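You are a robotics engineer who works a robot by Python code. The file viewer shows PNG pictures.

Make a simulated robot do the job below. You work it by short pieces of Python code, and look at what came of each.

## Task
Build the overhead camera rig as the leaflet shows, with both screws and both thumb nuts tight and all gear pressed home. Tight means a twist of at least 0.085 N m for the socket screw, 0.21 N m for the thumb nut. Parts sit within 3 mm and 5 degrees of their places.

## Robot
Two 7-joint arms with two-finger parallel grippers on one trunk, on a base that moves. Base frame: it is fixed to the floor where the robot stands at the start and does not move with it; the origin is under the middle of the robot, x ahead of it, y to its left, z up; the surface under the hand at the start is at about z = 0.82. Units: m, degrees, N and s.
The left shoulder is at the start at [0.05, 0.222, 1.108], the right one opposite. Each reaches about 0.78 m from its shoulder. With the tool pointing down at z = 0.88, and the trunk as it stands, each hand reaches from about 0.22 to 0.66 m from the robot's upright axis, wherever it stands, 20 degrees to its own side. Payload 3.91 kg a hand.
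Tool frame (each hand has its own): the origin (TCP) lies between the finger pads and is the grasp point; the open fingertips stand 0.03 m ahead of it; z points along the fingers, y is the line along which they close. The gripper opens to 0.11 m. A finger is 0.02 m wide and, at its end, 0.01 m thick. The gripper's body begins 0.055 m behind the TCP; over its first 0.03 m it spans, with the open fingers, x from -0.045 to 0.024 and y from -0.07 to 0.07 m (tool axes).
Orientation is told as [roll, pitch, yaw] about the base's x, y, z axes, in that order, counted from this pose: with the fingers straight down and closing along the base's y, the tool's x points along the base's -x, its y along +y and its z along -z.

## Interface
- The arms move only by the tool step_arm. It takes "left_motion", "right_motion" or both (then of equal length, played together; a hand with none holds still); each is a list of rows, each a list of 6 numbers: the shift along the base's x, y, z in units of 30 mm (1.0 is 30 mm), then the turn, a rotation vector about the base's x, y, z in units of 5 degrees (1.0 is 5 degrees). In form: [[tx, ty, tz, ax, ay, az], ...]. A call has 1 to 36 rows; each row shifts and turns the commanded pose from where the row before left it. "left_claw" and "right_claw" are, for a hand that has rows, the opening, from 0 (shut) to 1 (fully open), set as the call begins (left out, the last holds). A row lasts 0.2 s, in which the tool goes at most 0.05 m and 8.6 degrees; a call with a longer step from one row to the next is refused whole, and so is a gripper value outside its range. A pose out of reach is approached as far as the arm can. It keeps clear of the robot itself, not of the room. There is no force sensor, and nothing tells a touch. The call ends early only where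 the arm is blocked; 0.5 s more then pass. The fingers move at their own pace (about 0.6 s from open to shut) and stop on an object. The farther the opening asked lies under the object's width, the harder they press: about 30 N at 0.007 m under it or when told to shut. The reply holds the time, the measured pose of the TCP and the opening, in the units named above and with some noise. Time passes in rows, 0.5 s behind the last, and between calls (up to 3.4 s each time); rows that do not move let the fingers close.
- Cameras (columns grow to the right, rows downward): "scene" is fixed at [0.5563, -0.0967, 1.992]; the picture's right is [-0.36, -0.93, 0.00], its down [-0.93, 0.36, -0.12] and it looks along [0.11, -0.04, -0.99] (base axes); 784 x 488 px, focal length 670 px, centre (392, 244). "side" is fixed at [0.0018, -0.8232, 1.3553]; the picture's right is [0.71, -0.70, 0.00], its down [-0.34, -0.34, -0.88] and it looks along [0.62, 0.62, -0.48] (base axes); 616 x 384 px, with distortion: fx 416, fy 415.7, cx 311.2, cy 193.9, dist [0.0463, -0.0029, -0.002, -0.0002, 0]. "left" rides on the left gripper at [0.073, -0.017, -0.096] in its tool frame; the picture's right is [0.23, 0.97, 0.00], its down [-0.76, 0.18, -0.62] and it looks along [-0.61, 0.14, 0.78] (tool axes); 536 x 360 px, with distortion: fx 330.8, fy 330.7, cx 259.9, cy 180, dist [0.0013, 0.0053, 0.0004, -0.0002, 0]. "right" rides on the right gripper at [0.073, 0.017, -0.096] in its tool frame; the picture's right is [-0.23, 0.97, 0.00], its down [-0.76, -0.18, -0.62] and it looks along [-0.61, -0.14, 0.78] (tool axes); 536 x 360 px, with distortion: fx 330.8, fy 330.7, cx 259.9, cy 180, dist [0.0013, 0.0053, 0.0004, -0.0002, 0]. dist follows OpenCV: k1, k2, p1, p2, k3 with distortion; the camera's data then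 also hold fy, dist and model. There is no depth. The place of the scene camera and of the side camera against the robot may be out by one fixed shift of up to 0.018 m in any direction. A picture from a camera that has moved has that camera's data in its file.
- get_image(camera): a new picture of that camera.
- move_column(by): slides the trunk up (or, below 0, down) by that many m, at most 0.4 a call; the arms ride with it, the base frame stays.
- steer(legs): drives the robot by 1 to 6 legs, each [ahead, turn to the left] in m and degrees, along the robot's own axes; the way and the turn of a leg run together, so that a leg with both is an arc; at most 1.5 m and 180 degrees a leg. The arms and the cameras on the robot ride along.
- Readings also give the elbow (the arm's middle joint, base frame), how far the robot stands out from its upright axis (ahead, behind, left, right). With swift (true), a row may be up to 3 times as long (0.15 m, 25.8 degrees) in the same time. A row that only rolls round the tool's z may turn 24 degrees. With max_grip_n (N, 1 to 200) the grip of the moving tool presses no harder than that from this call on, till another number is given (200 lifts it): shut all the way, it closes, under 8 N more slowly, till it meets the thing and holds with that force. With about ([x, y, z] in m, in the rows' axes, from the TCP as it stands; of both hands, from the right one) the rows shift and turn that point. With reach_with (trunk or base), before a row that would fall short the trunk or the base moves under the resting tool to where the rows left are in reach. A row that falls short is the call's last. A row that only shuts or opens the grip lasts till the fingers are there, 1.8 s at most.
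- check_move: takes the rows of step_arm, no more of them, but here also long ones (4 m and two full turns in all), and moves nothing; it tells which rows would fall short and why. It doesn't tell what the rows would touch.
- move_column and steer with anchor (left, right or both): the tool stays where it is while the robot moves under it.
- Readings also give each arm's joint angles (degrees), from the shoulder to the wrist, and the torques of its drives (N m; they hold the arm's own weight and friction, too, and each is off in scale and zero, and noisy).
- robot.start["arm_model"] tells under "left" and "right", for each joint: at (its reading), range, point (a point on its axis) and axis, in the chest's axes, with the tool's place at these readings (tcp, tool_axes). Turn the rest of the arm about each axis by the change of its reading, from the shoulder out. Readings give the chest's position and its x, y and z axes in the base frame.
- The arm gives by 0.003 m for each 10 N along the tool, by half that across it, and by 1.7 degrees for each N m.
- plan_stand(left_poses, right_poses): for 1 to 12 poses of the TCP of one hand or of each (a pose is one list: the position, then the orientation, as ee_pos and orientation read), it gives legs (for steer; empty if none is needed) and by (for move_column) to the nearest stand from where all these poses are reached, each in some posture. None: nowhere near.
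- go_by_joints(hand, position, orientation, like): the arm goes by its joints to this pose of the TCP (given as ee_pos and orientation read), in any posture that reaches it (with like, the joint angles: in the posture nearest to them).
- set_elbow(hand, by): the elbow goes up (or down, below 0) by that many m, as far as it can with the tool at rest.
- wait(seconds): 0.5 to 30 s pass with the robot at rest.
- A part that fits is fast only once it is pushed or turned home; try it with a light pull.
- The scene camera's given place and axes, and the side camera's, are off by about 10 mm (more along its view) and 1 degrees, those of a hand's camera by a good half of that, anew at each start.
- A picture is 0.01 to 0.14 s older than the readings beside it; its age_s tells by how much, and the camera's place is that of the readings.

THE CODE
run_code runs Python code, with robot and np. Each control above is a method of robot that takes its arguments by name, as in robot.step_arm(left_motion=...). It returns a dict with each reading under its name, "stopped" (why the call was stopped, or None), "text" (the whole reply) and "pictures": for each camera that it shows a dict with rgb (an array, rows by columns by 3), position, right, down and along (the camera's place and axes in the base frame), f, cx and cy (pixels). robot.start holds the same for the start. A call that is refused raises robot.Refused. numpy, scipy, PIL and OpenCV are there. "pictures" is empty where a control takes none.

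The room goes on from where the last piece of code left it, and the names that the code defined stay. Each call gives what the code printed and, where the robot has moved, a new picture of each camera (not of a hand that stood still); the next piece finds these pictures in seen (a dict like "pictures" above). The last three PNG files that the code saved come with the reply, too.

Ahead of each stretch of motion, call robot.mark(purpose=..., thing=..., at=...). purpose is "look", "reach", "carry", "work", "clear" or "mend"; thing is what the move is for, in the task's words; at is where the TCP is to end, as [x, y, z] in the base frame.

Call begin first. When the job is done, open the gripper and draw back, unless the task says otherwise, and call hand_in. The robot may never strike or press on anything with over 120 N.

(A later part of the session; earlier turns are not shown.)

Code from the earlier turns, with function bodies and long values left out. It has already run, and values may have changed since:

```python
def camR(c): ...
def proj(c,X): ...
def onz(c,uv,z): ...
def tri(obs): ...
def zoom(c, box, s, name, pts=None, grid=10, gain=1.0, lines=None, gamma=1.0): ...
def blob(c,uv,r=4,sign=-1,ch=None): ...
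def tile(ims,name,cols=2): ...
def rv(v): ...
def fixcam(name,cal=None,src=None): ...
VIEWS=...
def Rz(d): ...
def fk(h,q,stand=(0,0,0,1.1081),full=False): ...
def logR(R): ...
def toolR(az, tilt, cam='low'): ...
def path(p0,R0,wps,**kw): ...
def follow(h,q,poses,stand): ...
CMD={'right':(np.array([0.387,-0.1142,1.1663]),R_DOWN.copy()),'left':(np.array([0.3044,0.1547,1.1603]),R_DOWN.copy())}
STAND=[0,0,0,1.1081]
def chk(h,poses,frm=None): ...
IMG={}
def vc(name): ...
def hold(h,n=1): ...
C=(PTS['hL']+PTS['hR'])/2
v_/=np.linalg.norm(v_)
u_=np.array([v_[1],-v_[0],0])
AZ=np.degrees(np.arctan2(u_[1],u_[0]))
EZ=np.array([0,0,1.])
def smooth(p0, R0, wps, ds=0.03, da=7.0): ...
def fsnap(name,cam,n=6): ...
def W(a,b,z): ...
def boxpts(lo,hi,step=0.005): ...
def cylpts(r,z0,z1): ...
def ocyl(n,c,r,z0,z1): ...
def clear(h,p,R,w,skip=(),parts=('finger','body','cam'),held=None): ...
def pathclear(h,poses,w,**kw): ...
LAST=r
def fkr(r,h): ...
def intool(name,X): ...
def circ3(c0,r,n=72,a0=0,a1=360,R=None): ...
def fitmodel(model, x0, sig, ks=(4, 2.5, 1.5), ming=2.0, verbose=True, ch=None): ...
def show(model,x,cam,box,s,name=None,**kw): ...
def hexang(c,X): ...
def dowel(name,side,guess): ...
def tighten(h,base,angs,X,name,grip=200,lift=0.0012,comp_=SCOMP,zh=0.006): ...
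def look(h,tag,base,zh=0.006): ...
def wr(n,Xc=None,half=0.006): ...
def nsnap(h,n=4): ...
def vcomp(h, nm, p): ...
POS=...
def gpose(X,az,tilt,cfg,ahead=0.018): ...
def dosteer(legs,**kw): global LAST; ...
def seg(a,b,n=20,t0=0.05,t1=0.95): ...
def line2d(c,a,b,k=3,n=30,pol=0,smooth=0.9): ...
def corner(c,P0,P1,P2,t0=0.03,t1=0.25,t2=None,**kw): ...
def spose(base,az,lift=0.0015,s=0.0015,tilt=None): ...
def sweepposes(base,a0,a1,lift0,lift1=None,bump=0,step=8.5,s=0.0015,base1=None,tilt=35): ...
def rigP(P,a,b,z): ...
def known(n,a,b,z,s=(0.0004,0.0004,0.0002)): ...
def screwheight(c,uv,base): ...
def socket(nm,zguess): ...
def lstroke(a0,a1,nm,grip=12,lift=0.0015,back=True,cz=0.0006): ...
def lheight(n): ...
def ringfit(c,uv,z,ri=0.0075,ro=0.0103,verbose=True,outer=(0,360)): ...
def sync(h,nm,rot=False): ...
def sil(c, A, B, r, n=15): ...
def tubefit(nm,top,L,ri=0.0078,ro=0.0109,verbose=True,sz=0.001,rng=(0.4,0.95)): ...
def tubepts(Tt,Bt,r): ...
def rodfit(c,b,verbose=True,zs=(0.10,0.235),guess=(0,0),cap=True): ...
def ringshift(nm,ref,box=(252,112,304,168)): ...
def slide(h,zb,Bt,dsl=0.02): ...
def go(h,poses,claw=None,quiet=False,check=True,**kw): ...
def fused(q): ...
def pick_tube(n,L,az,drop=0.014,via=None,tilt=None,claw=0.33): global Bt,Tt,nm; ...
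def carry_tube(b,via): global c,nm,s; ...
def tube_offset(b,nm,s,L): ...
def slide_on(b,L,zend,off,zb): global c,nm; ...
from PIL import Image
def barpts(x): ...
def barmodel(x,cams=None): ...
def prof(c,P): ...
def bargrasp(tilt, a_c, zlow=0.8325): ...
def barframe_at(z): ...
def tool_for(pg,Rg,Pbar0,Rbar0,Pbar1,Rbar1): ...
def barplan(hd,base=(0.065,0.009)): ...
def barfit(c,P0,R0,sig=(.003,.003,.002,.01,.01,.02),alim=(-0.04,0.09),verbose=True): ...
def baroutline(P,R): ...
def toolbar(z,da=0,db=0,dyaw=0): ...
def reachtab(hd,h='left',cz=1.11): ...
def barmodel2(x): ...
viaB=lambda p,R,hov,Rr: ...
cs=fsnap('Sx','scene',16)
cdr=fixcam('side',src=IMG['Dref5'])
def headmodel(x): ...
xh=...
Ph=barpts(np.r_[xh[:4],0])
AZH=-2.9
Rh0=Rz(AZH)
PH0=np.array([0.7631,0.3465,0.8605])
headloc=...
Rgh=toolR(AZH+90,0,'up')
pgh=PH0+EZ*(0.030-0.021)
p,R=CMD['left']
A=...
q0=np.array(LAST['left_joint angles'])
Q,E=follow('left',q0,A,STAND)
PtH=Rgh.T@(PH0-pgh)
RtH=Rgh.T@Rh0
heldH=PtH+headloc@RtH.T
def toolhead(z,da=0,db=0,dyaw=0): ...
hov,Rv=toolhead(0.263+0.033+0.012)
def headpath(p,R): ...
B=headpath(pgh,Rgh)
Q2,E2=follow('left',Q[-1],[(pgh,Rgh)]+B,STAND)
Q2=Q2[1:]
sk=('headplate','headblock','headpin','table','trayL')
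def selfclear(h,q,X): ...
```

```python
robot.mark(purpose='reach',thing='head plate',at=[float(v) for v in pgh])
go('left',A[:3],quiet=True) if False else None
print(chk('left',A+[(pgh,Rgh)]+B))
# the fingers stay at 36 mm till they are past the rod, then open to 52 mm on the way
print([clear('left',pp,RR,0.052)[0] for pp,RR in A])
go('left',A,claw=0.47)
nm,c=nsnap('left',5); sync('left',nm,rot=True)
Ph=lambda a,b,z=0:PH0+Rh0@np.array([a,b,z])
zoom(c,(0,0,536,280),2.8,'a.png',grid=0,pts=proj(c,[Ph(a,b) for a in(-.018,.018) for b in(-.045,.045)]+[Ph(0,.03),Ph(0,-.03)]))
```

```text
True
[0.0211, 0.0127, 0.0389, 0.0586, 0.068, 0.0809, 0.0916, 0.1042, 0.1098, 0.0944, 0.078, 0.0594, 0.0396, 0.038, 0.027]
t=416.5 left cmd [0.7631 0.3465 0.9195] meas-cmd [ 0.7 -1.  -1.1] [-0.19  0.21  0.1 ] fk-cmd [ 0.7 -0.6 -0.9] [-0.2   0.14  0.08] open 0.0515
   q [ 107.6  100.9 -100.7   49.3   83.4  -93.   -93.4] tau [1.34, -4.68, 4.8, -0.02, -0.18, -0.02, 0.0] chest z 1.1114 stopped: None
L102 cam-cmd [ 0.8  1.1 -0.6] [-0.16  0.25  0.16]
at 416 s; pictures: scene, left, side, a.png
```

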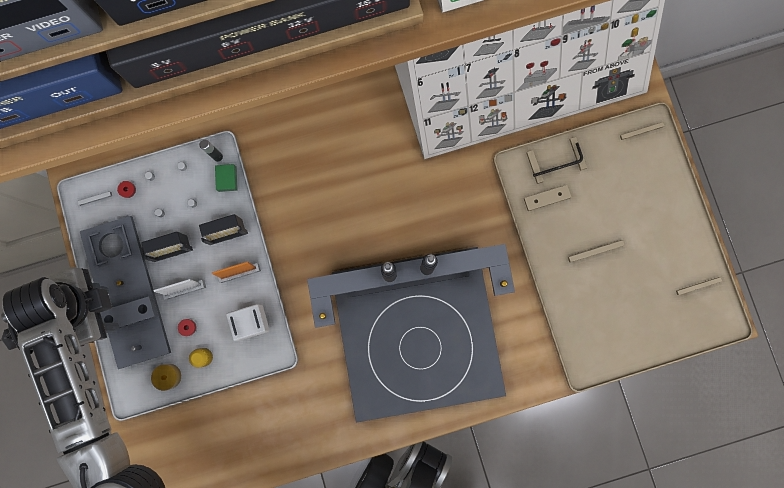

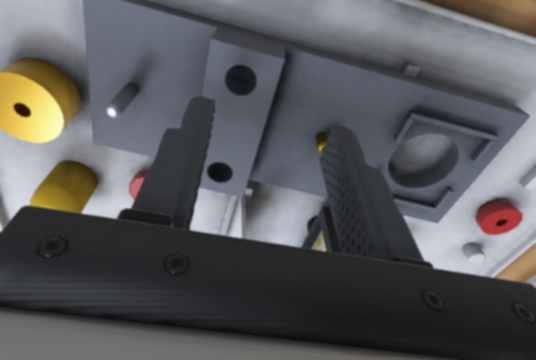

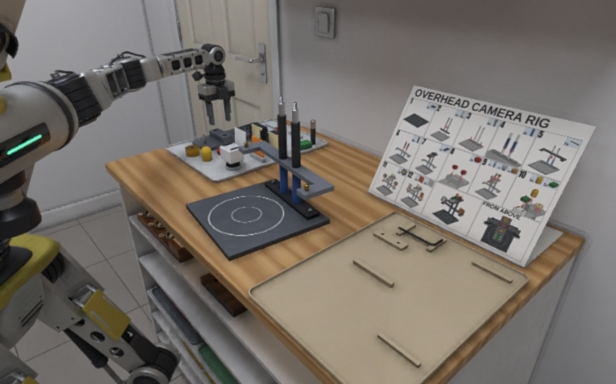

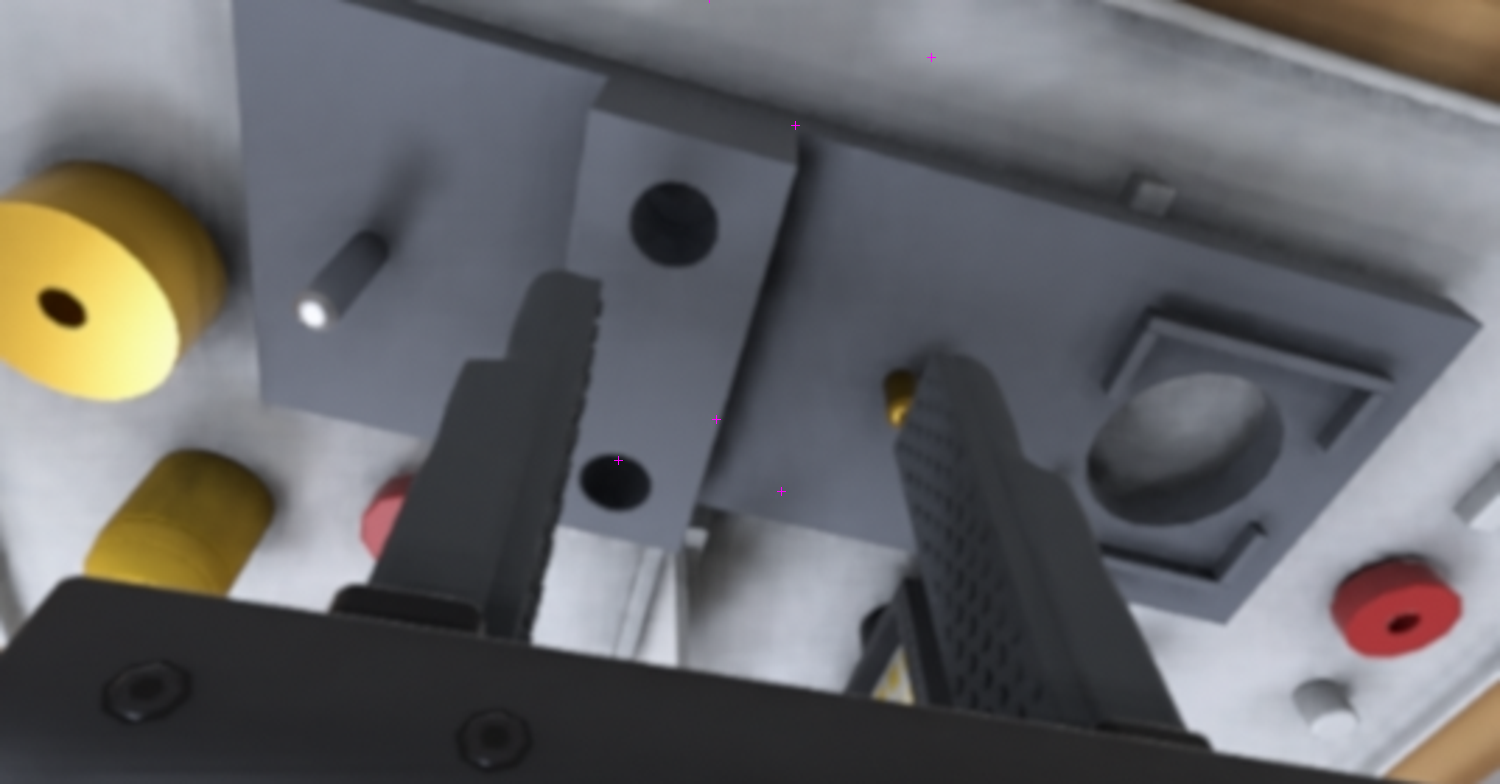

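```python
cs_old=cs; cs=fsnap('Sh','scene',12); cd=fsnap('Dh','side',10)
d=np.abs(cs['fl']/cs['fl'].mean()-cs_old['fl']/cs_old['fl'].mean()).mean(2)*128
Image.fromarray(np.clip(d*4,0,255).astype(np.uint8)).resize((1568,976)).save('a.png')
tile([zoom(cs_old,(50,120,310,430),3,None,grid=0),zoom(cs,(50,120,310,430),3,None,grid=0)],'b.png')
def headmodel2(x,c=c):
    P=barpts(np.r_[x[:4],0]); ba,bw,af,ab,dz=x[4:9]; out=[]
    E=[seg(P(ba,-bw),P(ba,bw),20),seg(P(-ba,0.01),P(-ba,bw),10),seg(P(-ba,-bw),P(ba,-bw),10),seg(P(-ba,bw),P(ba,bw),10),circ3(P(0,.03),0.0082,30),circ3(P(0,-.03),0.0082,30),seg(P(ab,-bw,-dz),P(ab,bw-.01,-dz),20),seg(P(ab+.02,bw,-dz),P(-ba,bw,-dz),15),seg(P(ab,-bw,-dz),P(ab+.03,-bw,-dz),10)]
    out+=[(c,e,0) for e in E]
    E=[seg(P(ba,-bw),P(ba,0.02),20),seg(P(-ba,-bw),P(-ba,bw),20),circ3(P(0,.03),0.0082,30),circ3(P(0,-.03),0.0082,30),seg(P(ab,-bw,-dz),P(ab,bw,-dz),20)]
    return out+[(cs,e,0) for e in E]
h1,e1=tri([(c,(674/2.8-.5,224/2.8-.5)),(cs,(108.3,318.5))]); h2,e2=tri([(c,(615/2.8-.5,482/2.8-.5)),(cs,(142.5,308.6))]); print(h1,e1,h2,e2)
zoom(cs,(75,200,185,380),7,'c.png',grid=10,gamma=0.8)
```

```text
[0.7501 0.3585 0.8679] [array([5.9, 2.5]), array([0.3, 1.8])] [0.7453 0.2998 0.8653] [array([4. , 1.4]), array([0.3, 1.4])]
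at 416 s; pictures: a.png, b.png, c.png
```

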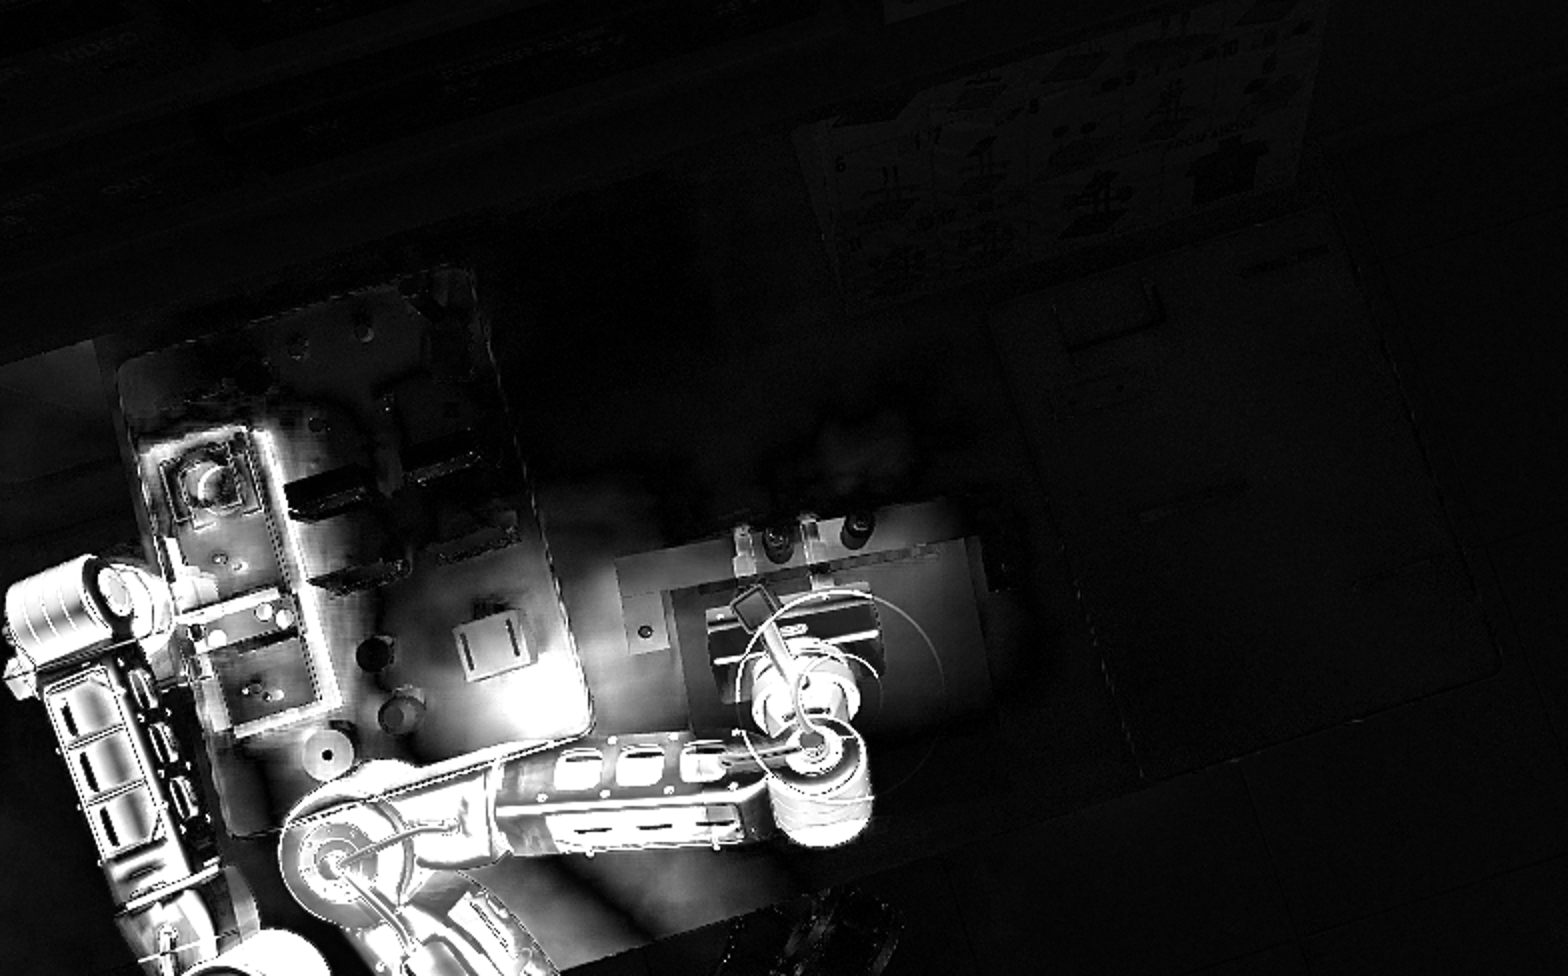

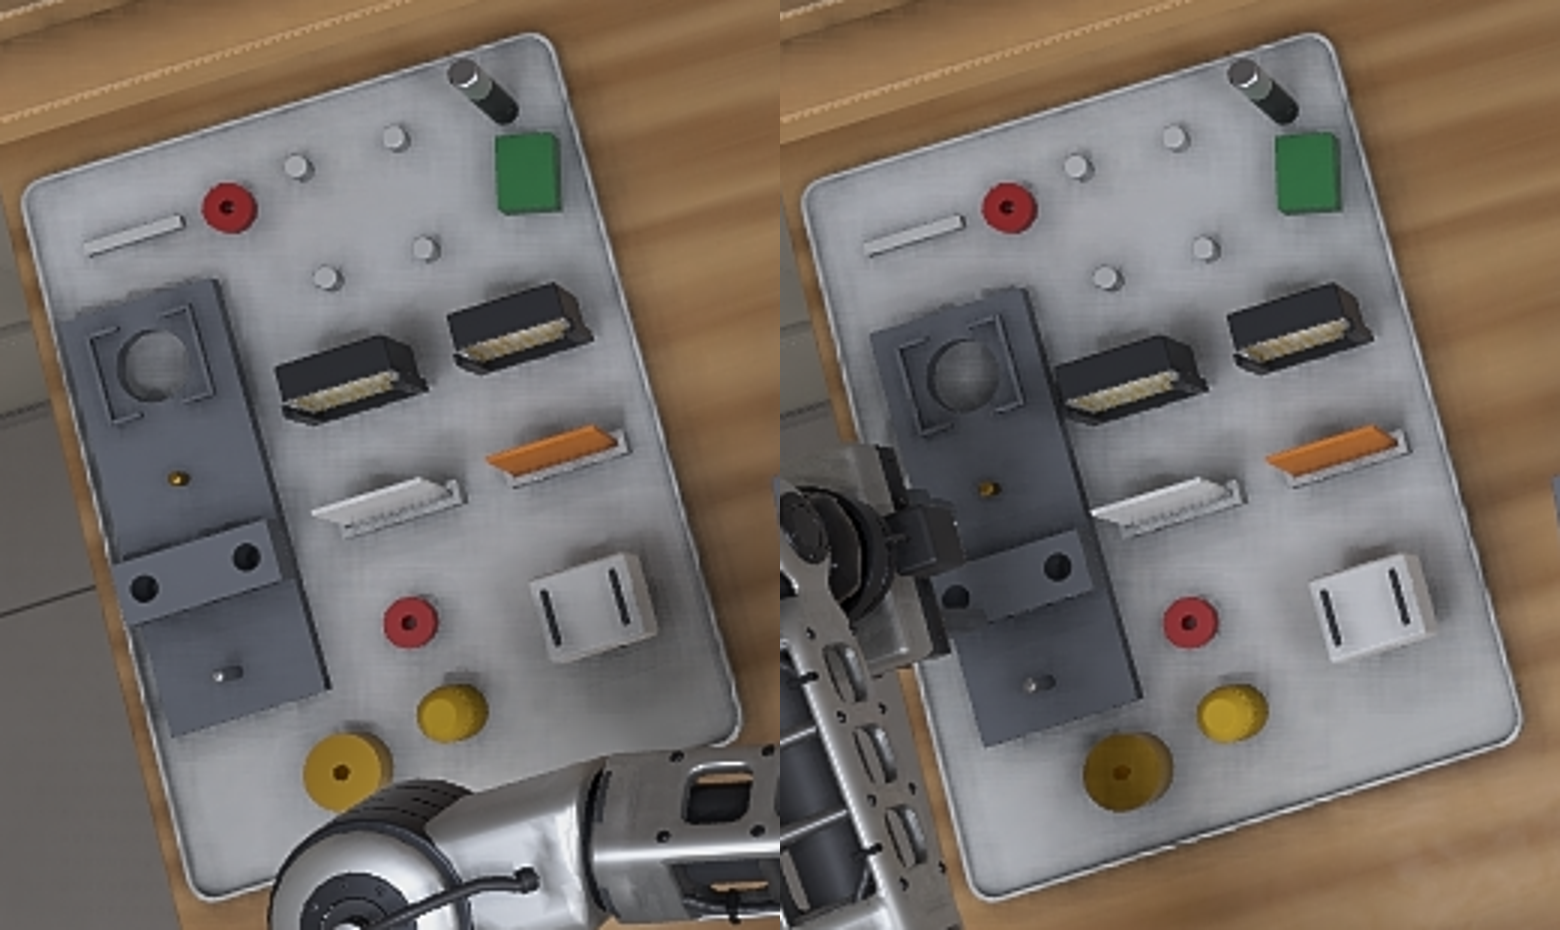

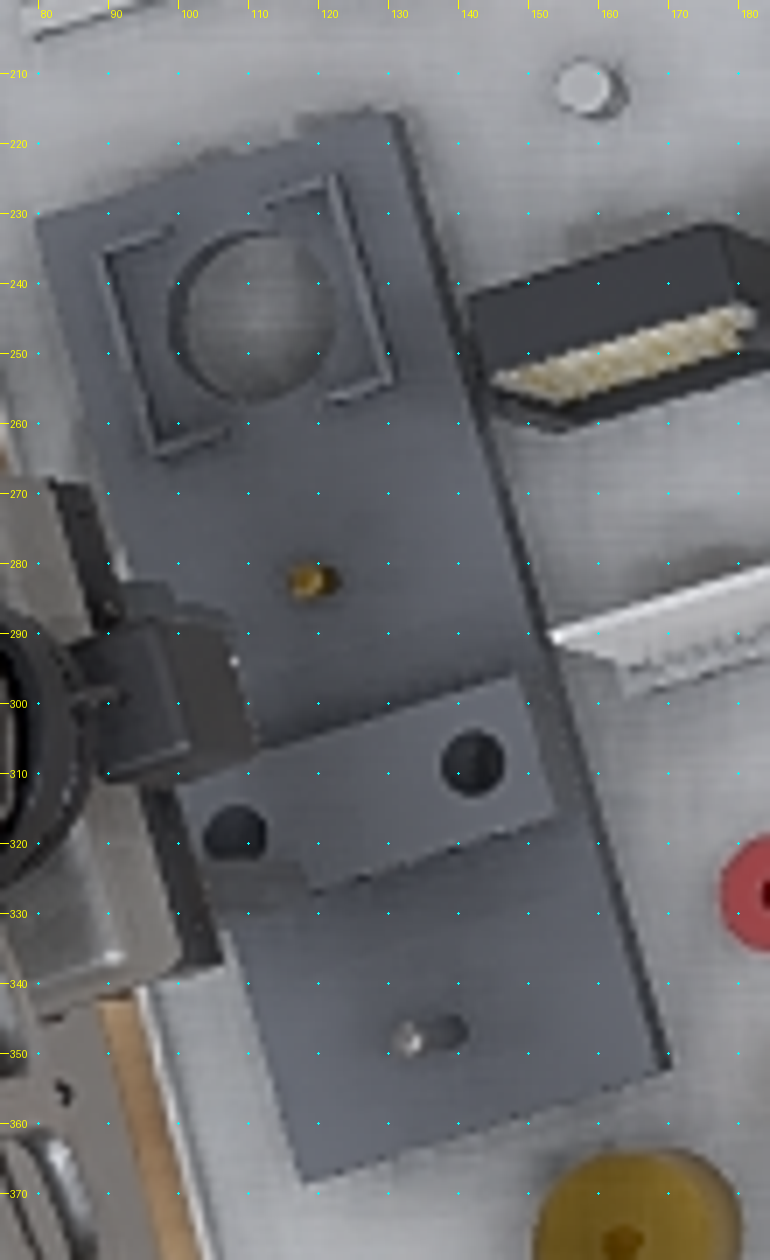

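```python
def headfit(c,P0,R0,sig=(.004,.004,.004,.004,.004,.03),ks=(5,3,1.5),extra=True,verbose=True):
    def fr(x): return P0+x[:3],rv(x[3:6])@R0
    def m(x):
        P,R=fr(x); f=lambda a,b,z=0:P+R@np.array([a,b,z]); ba,bw,ab,dz,af=0.018,x[6],x[7],x[8],x[9]
        E=[circ3(f(0,.03),x[10],40,R=R),circ3(f(0,-.03),x[10],40,R=R),seg(f(ba,0.0),f(ba,bw),15),seg(f(-ba,0.02),f(-ba,bw),10),seg(f(-ba,bw),f(ba,bw),12),seg(f(-ba+.004,-bw),f(ba-0.004,-bw),10)]
        if extra: E+=[seg(f(ab,-bw,-dz),f(ab,bw-.015,-dz),20),seg(f(ab+.03,bw,-dz),f(-ba,bw,-dz),15),seg(f(af,-bw,-dz),f(af,bw,-dz),20),seg(f(ba+.01,bw,-dz),f(af,bw,-dz),25)]
        return [(c,e,0) for e in E]
    x=fitmodel(m,[0,0,0,0,0,0,0.045,-0.085,0.025,0.17,0.0082],list(sig)+[.001,.003,.003,.004,.0003],ks=ks,ming=1.0,verbose=verbose); P,R=fr(x)
    if verbose: print('d',np.round(x[:3]*1000,2),np.round(np.degrees(x[3:6]),2),'dims',np.round(x[6:]*1000,2))
    return P,R,(m,x,c)
a_=[onz(c,(674/2.8-.5,224/2.8-.5),z) for z in(0.855,0.86,0.865)]; b_=[onz(c,(615/2.8-.5,482/2.8-.5),z) for z in(0.855,0.86,0.865)]
for p_,q_ in zip(a_,b_): print((p_+q_)/2,np.linalg.norm(p_-q_),np.degrees(np.arctan2(*(p_-q_)[1::-1]))-90)
P0=(a_[1]+b_[1])/2
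P1,R1,mm=headfit(c,P0,Rh0); print(P1,np.degrees(logR(R1)))
show(*mm,(0,0,536,280),2.8,'a.png',grid=0,gamma=0.8)
print(onz(cs,(108.3,318.5),0.8605),onz(cs,(142.1,308.6),0.8605))
```

```text
[0.7449 0.323  0.855 ] 0.06177379382213471 -4.205168256876632
[0.745  0.3261 0.86  ] 0.059889085684061386 -4.205168256876618
[0.745  0.3291 0.865 ] 0.05800437754598819 -4.205168256876576
fit n 198 / 207 inl 196 med 0.10 sd [0.04 0.2  0.36 3.3  5.21 1.36 0.1  0.48 0.42 0.99 0.04]
d [ 0.2  -0.67 -0.57] [-0.17 -2.35 -1.29] dims [ 45.9  -84.76  20.17 155.6    7.81]
[0.7452 0.3254 0.8594] [-0.1124 -2.3537 -4.1873]
[0.7543 0.361  0.8605] [0.7489 0.3018 0.8605]
at 416 s; pictures: a.png
```

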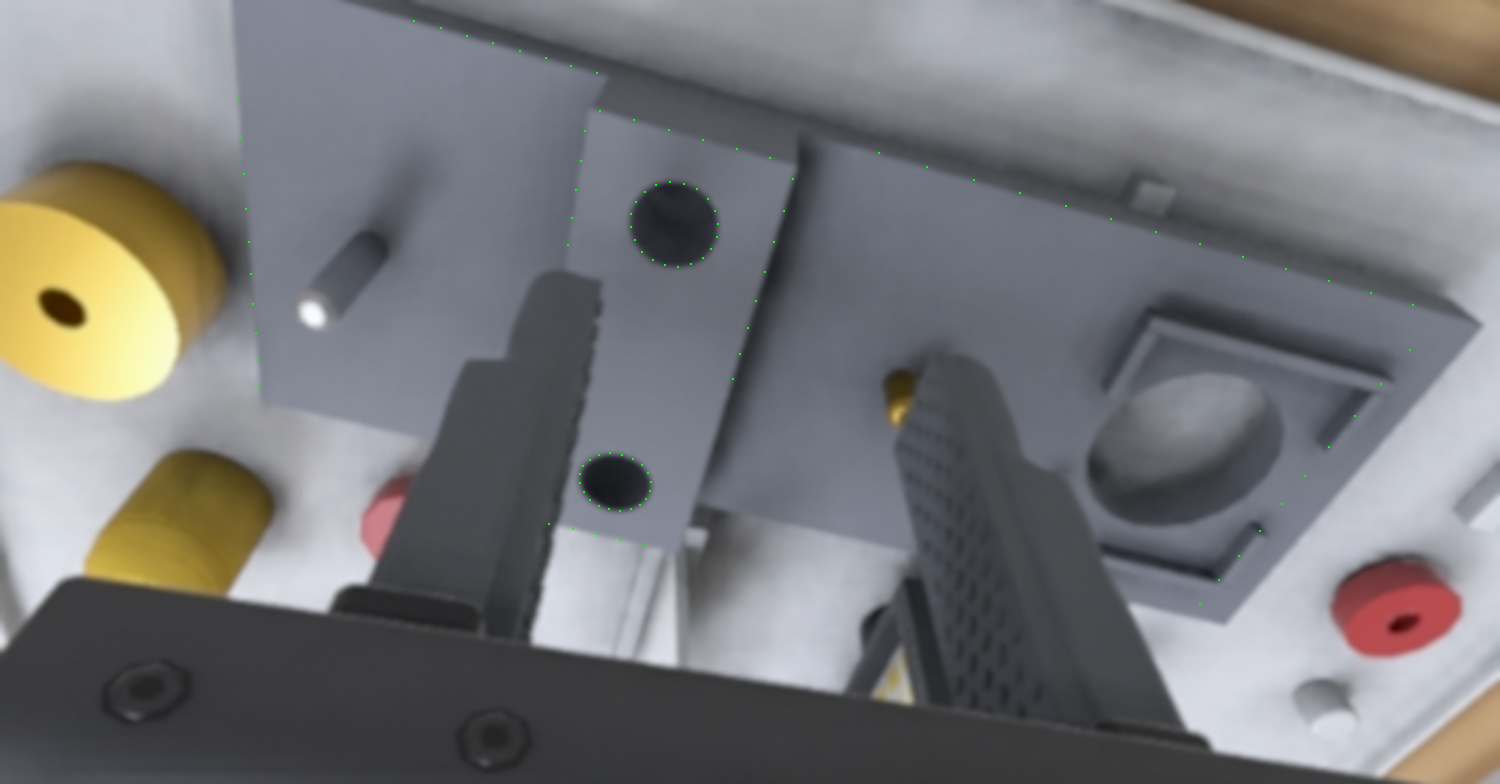

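```python
V=VIEWS[nm]; print(V['p'],CMD['left'][0],STAND,LAST['robot x, y, heading'])
for k,uv in(('cw',(62/2.8-.5,307/2.8-.5)),('nut2',(1403/2.8-.5,623/2.8-.5))):
    print(k,POS[k],onz(c,uv,POS[k][2]),proj(c,POS[k]),uv)
for k,uvs,uvc in(('cw',(163.6,377),(62/2.8-.5,307/2.8-.5)),('nut2',(126,188.7),(1403/2.8-.5,623/2.8-.5)),('pin',(133.2,348.2),(312/2.8-.5,313/2.8-.5)),('h1',(108.3,318.5),(674/2.8-.5,224/2.8-.5)),('h2',(142.1,308.6),(615/2.8-.5,482/2.8-.5))):
    print(k,tri([(cs,uvs),(c,uvc)]))
nm2,c2=nsnap('left',4)
tile([zoom(c,(0,0,536,280),1.5,None,grid=0),zoom(c2,(0,0,536,280),1.5,None,grid=0)],'a.png')
print(IMG[nm].get('age_s'),IMG[nm2].get('age_s'))
```

```text
[0.7638 0.3463 0.9186] [0.7638 0.3463 0.9186] [0.0649, 0.009, np.float64(-50.868621145161335), 1.1084] [0.0665, 0.0093, -51.1]
cw [0.6288 0.3099 0.8489] [0.628  0.3116 0.8489] [[ 23.8643 112.0453]] (21.642857142857146, 109.14285714285715)
nut2 [0.9639 0.2687 0.8393] [0.9617 0.2708 0.8393] [[501.3926 224.1765]] (500.5714285714286, 222.0)
cw (array([0.6275, 0.3103, 0.8475]), [array([-0.1,  0.3]), array([1. , 0.6])])
nut2 (array([0.9648, 0.2682, 0.8362]), [array([-0.2, -0.1]), array([-0.7, -0. ])])
pin (array([0.6887, 0.3335, 0.8732]), [array([-0.2,  0.8]), array([2.8, 1.5])])
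h1 (array([0.7501, 0.3585, 0.8679]), [array([0.3, 1.8]), array([5.9, 2.5])])
h2 (array([0.7454, 0.3002, 0.8659]), [array([0.3, 1.5]), array([4.1, 1.5])])
L103 cam-cmd [0.1 1.3 0.3] [0.03 0.05 0.05]
0.048 0.048
at 416 s; pictures: a.png
```

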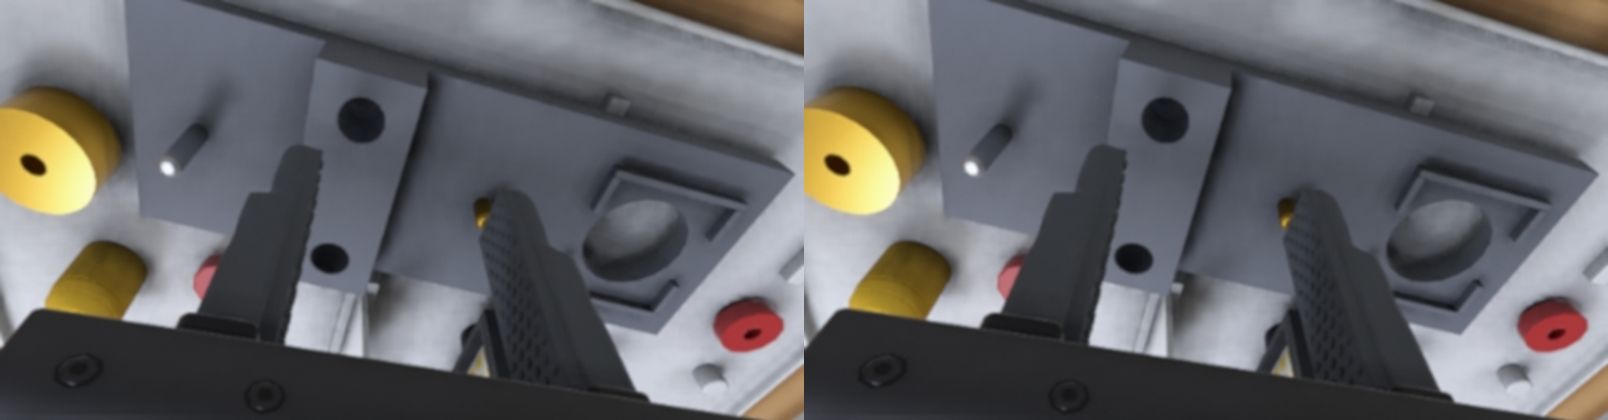

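```python
print(IMG['Sh'].get('age_s'),IMG['Dh'].get('age_s'),IMG[nm].get('age_s'))
r=robot.wait(seconds=1.0); LAST=r; print(r['text'][:200])
cs_prev=cs; cs=fsnap('Sh2','scene',10); nm,c=nsnap('left',5)
tile([zoom(cs_prev,(50,120,310,430),3,None,grid=0),zoom(cs,(50,120,310,430),3,None,grid=0)],'b.png')
zoom(c,(0,0,536,280),2.8,'a.png',grid=20)
```

```text
0.108 0.092 0.048
t: 417.5
left_ee_pos: [0.7638, 0.3454, 0.9183]
left_orientation: [-0.2, -0.1, -92.8]
left_opening: 0.0515
left_joint angles: [107.5, 101.0, -100.6, 49.6, 83.1, -93.0, -93.1]
left_joint torques: [1.71,
L104 cam-cmd [-0.7  0.2 -0.8] [ 0.26 -0.06  0.09]
at 417 s; pictures: scene, side, b.png, a.png
```

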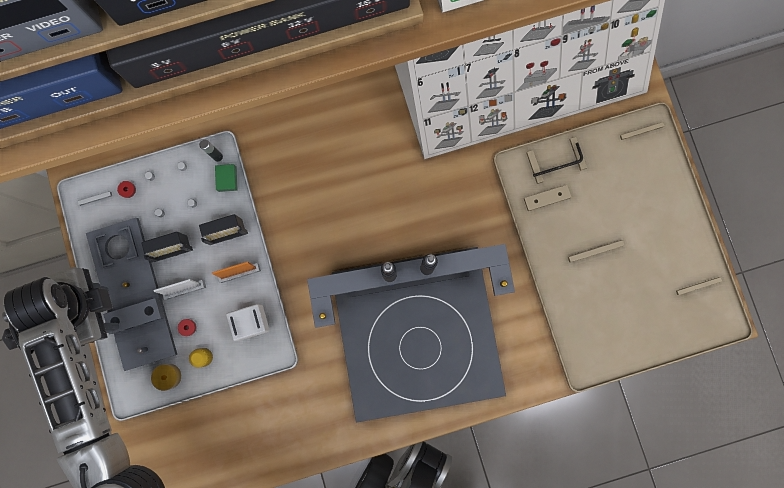

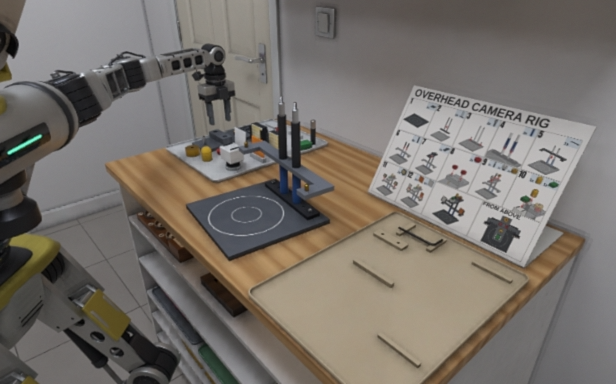

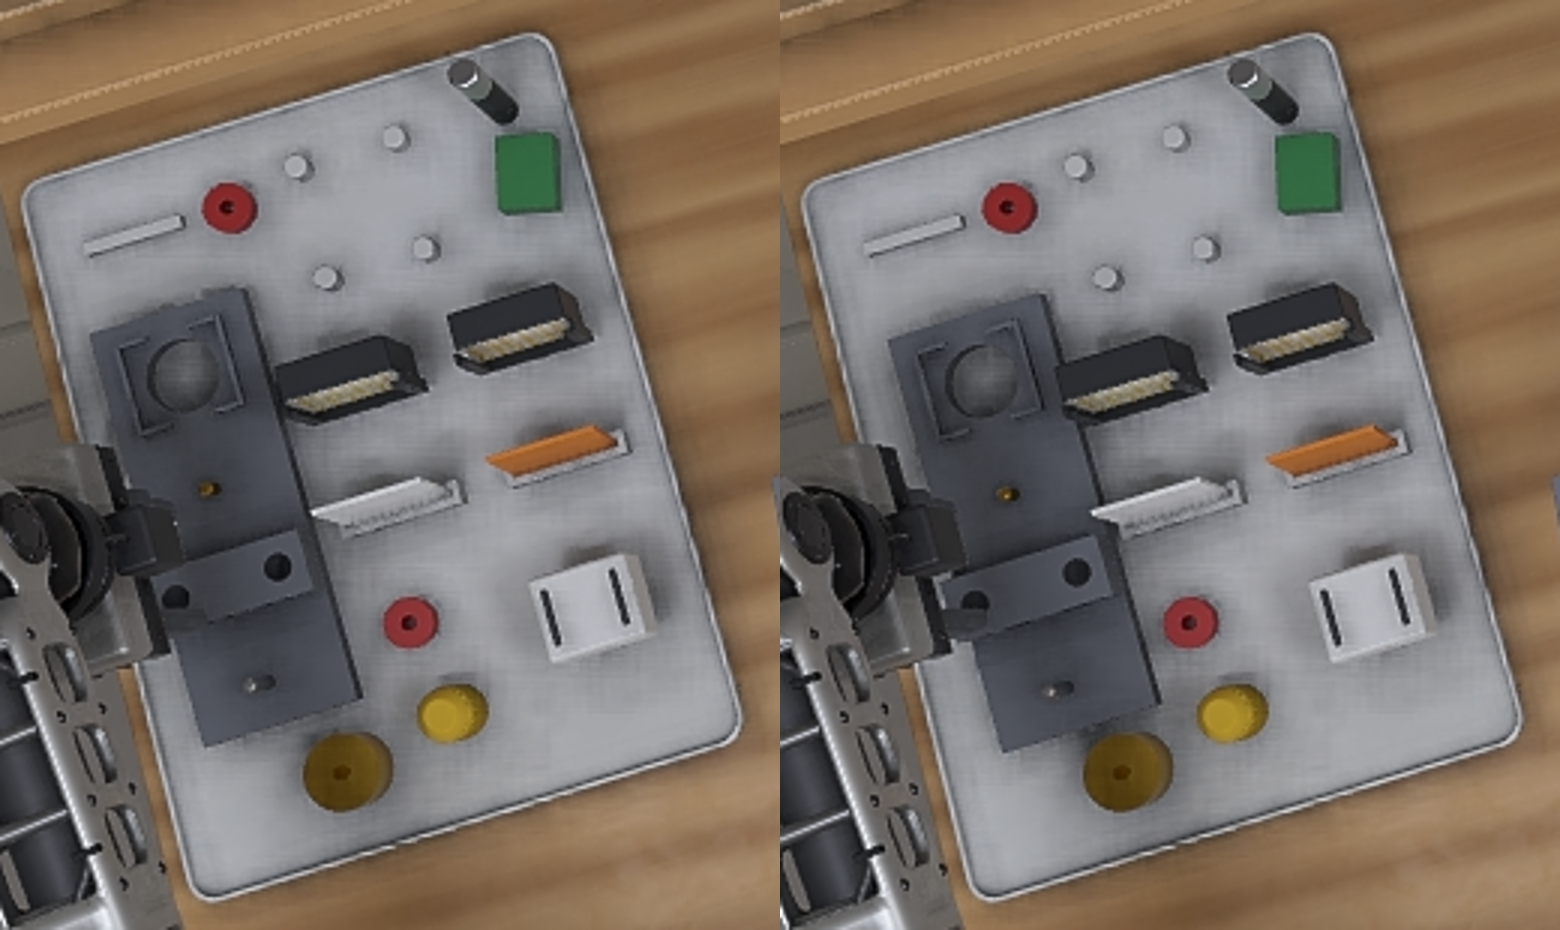

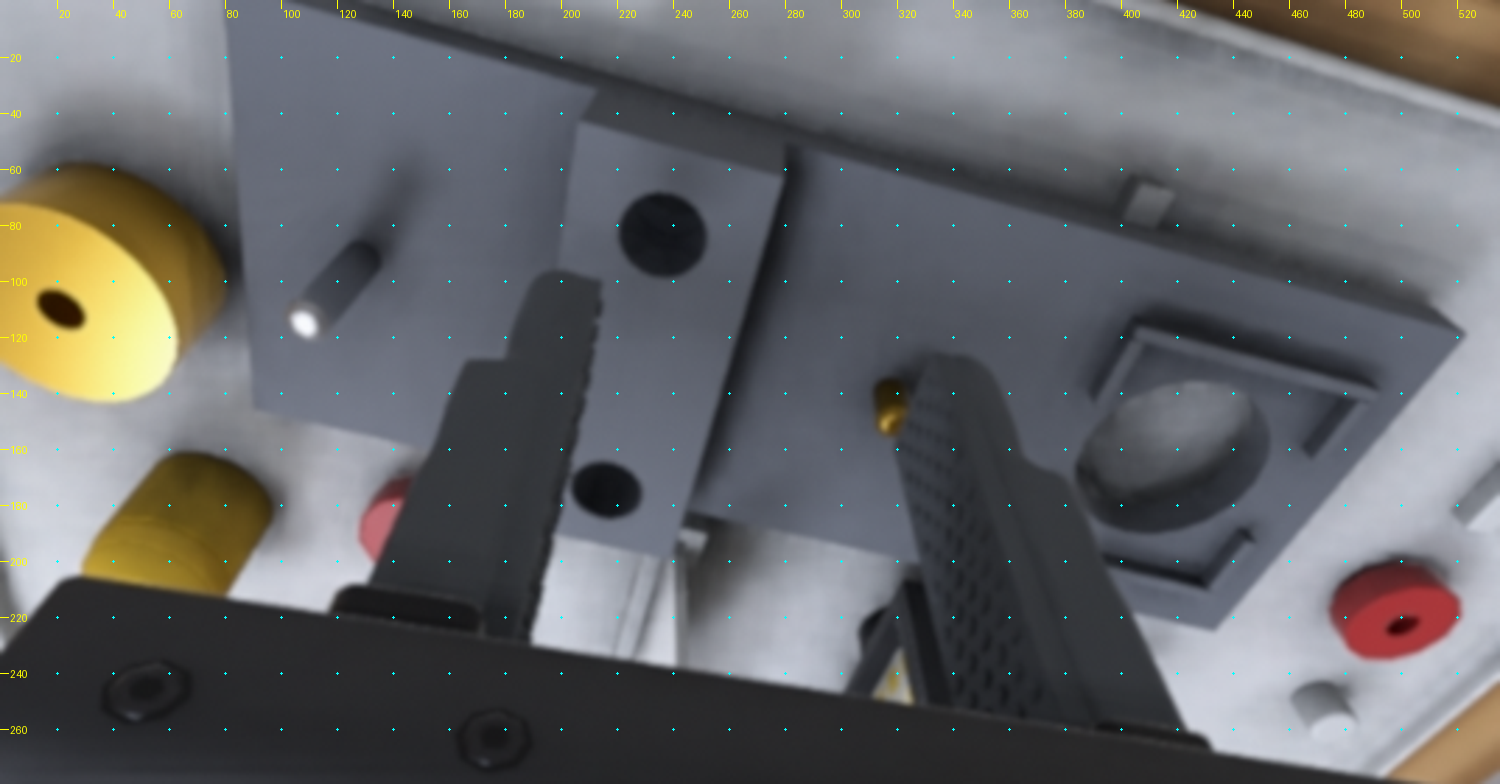

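```python
for k,uvs,uvc in(('pin',blob(cs,(139.2,349.8),2,1),(304/2.8-.5,323/2.8-.5)),('h2',blob(cs,(148.5,310.3),6,-1),(606/2.8-.5,490/2.8-.5))):
    print(k,uvs,tri([(cs,uvs),(c,uvc)]))
def headfit(c,P0,R0,sig=(.004,.004,.004,.004,.004,.03),ks=(5,3,1.5),extra=True,verbose=True,dims=None,dsig=None):
    def fr(x): return P0+x[:3],rv(x[3:6])@R0
    def m(x):
        P,R=fr(x); f=lambda a,b,z=0:P+R@np.array([a,b,z]); ba,bw,ab,dz,af,dzf=0.018,x[6],x[7],x[8],x[9],x[11]
        E=[circ3(f(0,.03),x[10],40,R=R),circ3(f(0,-.03),x[10],40,R=R),seg(f(ba,0.0),f(ba,bw),15),seg(f(-ba,0.02),f(-ba,bw),10),seg(f(-ba,bw),f(ba,bw),12),seg(f(-ba+.004,-bw),f(ba-0.004,-bw),10)]
        if extra: E+=[seg(f(ab,-bw,-dz),f(ab,bw-.015,-dz),20),seg(f(ab+.03,bw,-dz),f(-ba,bw,-dz),15),seg(f(af,-bw,-dzf),f(af,bw,-dzf),20),seg(f(ba+.01,bw,-dzf),f(af,bw,-dzf),25),seg(f(ba+.01,-bw,-dzf),f(0.07,-bw,-dzf),10),seg(f(ab,-bw,-dz),f(ab+.025,-bw,-dz),8)]
        return [(c,e,0) for e in E]
    x=fitmodel(m,[0,0,0,0,0,0]+list(dims or [0.046,-0.085,0.021,0.17,0.008,0.016]),list(sig)+list(dsig or [.001,.003,.003,.004,.0003,.004]),ks=ks,ming=1.0,verbose=verbose); P,R=fr(x)
    if verbose: print('d',np.round(x[:3]*1000,2),np.round(np.degrees(x[3:6]),2),'dims',np.round(x[6:]*1000,2))
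    return P,R,(m,x,c)
P0=(onz(c,(663/2.8-.5,235/2.8-.5),0.8595)+onz(c,(606/2.8-.5,490/2.8-.5),0.8595))/2; print(P0)
for z in (0.838,0.842,0.846): print(z,[np.round((onz(c,np.array(uv)/2.8-.5,z)-P0)@Rz(-4.2),4) for uv in((1465,335),(1215,629),(255,408),(598,90))])
P1,R1,mm=headfit(c,P0,Rz(-4.2),sig=(.004,.004,.002,.002,.002,.03)); print(P1,np.degrees(logR(R1)))
show(*mm,(0,0,536,280),2.8,'a.png',grid=0,gamma=0.8)
```

```text
pin [140.0031 350.4367] (array([0.6827, 0.3267, 0.8649]), [array([-0. ,  0.3]), array([0.8, 0.4])])
h2 [148.5753 310.4343] (array([0.7414, 0.2931, 0.859 ]), [array([0.1, 0.4]), array([1. , 0.3])])
[0.743  0.3236 0.8595]
0.838 [array([ 0.1738,  0.0427, -0.0215]), array([ 0.1741, -0.0525, -0.0215]), array([-0.0823, -0.0441, -0.0215]), array([-0.0168,  0.045 , -0.0215])]
0.842 [array([ 0.1698,  0.044 , -0.0175]), array([ 0.1702, -0.0492, -0.0175]), array([-0.0806, -0.041 , -0.0175]), array([-0.0165,  0.0462, -0.0175])]
0.846 [array([ 0.1659,  0.0452, -0.0135]), array([ 0.1662, -0.0458, -0.0135]), array([-0.0789, -0.0378, -0.0135]), array([-0.0162,  0.0474, -0.0135])]
fit n 222 / 225 inl 222 med 0.10 sd [0.05 0.19 0.34 2.71 5.6  1.07 0.09 0.33 0.39 0.93 0.04 0.36]
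d [ 0.19 -0.57 -0.57] [-0.34 -2.28  0.07] dims [ 45.91 -84.73  20.19 165.88   7.8   19.7 ]
[0.7432 0.323  0.8589] [-0.2552 -2.2897 -4.1297]
at 417 s; pictures: a.png
```

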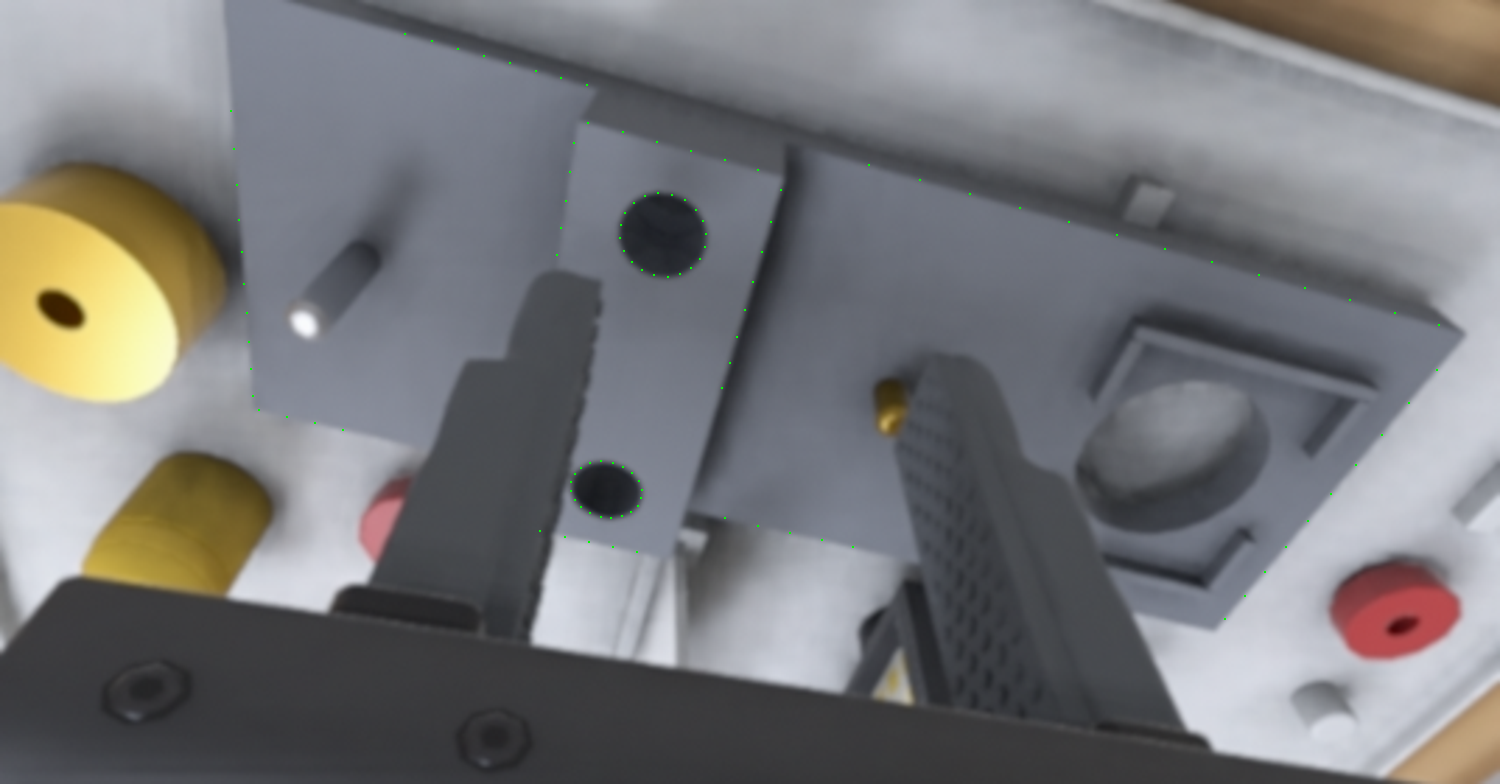

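```python
HD=[0.046,-0.085,0.020,0.166,0.0078,0.020]; HS=[.0002,.0004,.0004,.0008,.0001,.0004]
sync('left',nm,rot=True)
PtH=np.array([0,0,0.013]); RtH=toolR(90,0,'up').T
Rg=R1@RtH.T; pg=P1-Rg@PtH; PH1,RH1=P1,R1
robot.mark(purpose='reach',thing='head plate',at=[float(v) for v in pg])
ps=smooth(*CMD['left'],[(pg-Rg[:,2]*0.028,Rg)],ds=0.014)
go('left',ps)
nm,c=nsnap('left',4); sync('left',nm,rot=True)
def headfit2(c,P0,R0,sig=(.003,.003,.002,.004,.006,.02),ks=(4,2.5,1.5),w=0.052):
    # edges hidden by the hand are left out
    def fr(x): return P0+x[:3],rv(x[3:6])@R0
    f0=lambda a,b,z=0:np.array([a,b,z]); ba,bw,ab,dz,af=0.018,0.046,-0.085,0.020,0.166
    E=[circ3(f0(0,.03),0.0078,40),circ3(f0(0,-.03),0.0078,40),seg(f0(ba,0.02),f0(ba,bw),10),seg(f0(-ba,0.025),f0(-ba,bw),10),seg(f0(-ba,bw),f0(ba,bw),12),seg(f0(ab,-bw,-dz),f0(ab,bw,-dz),25),seg(f0(ab,bw,-dz),f0(-ba,bw,-dz),15),seg(f0(af,-bw,-dz),f0(af,bw,-dz),20),seg(f0(ba+.01,bw,-dz),f0(af,bw,-dz),30)]
    EE=[]
    for e in E:
        uv=proj(c,P0+e@R0.T); ok=(uv[:,0]>4)&(uv[:,0]<531)&(uv[:,1]>4)&(uv[:,1]<195+uv[:,0]*0.135)
        if ok.sum()>5: EE.append(e[ok])
    m=lambda x:[(c,fr(x)[0]+e@fr(x)[1].T,0) for e in EE]
    x=fitmodel(m,np.zeros(6),sig,ks=ks,ming=1.0); print('d',np.round(x[:3]*1000,2),np.round(np.degrees(x[3:6]),2))
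    return (*fr(x),(m,x,c))
P1,R1,mm=headfit2(c,PH1,RH1); print(P1,np.degrees(logR(R1)))
show(*mm,(0,0,536,280),2.8,'a.png',grid=0,gamma=0.8)
assert np.linalg.norm(P1-PH1)<0.003
Rg=R1@RtH.T; pg=P1-Rg@PtH; PH1,RH1=P1,R1
go('left',path(*CMD['left'],[(pg-Rg[:,2]*0.008,Rg),(pg,Rg,dict(ds=0.004))],ds=0.011))
nm,c=nsnap('left',4)
P1,R1,mm=headfit2(c,PH1,RH1); print(intool(nm,P1),np.degrees(logR(VIEWS[nm]['R'].T@R1@RtH.T)))
show(*mm,(0,0,536,280),2.8,'b.png',grid=0,gamma=0.8)
```

```text
t=418.5 left cmd [0.7416 0.3232 0.8999] meas-cmd [-0.  -0.   1.5] [-0.12  0.11  0.03] fk-cmd [-0.5  0.4  0.7] [0.04 0.01 0.11] open 0.0515
   q [ 110.4  109.1 -103.3   66.3   81.5  -90.6  -85.4] tau [0.62, -5.16, 5.45, 0.2, -0.04, 0.0, -0.04] chest z 1.1108 stopped: None
L105 cam-cmd [-0.6  1.6  1.2] [ 0.14 -0.    0.12]
fit n 162 / 162 inl 155 med 0.10 sd [0.04 0.05 0.09 2.13 0.78 0.62]
d [-0.24  0.58  0.01] [-0.07 -0.16  0.1 ]
[0.743  0.3236 0.8589] [-0.3177 -2.4511 -4.0307]
t=419.8 left cmd [0.7424 0.3237 0.8719] meas-cmd [-0.  -1.2  1.2] [-0.04  0.36 -0.07] fk-cmd [-0.6  0.1  0.9] [ 0.04  0.26 -0.04] open 0.0515
   q [ 110.2  108.8 -109.1   65.1   84.2  -85.2  -85.7] tau [0.75, -5.4, 5.52, -0.32, -0.11, 0.1, -0.07] chest z 1.1108 stopped: None
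L106 cam-cmd [-0.6  0.8  0.2] [-0.02  0.3   0.04]
fit n 149 / 150 inl 140 med 0.14 sd [0.05 0.07 0.13 1.8  2.01 0.68]
d [ 0.13 -0.69  0.23] [-0.04 -0.21 -0.04]
[-0.0005  0.0006  0.0136] [-0.5229  0.0052  0.0235]
at 420 s; pictures: scene, left, side, a.png, b.png
```

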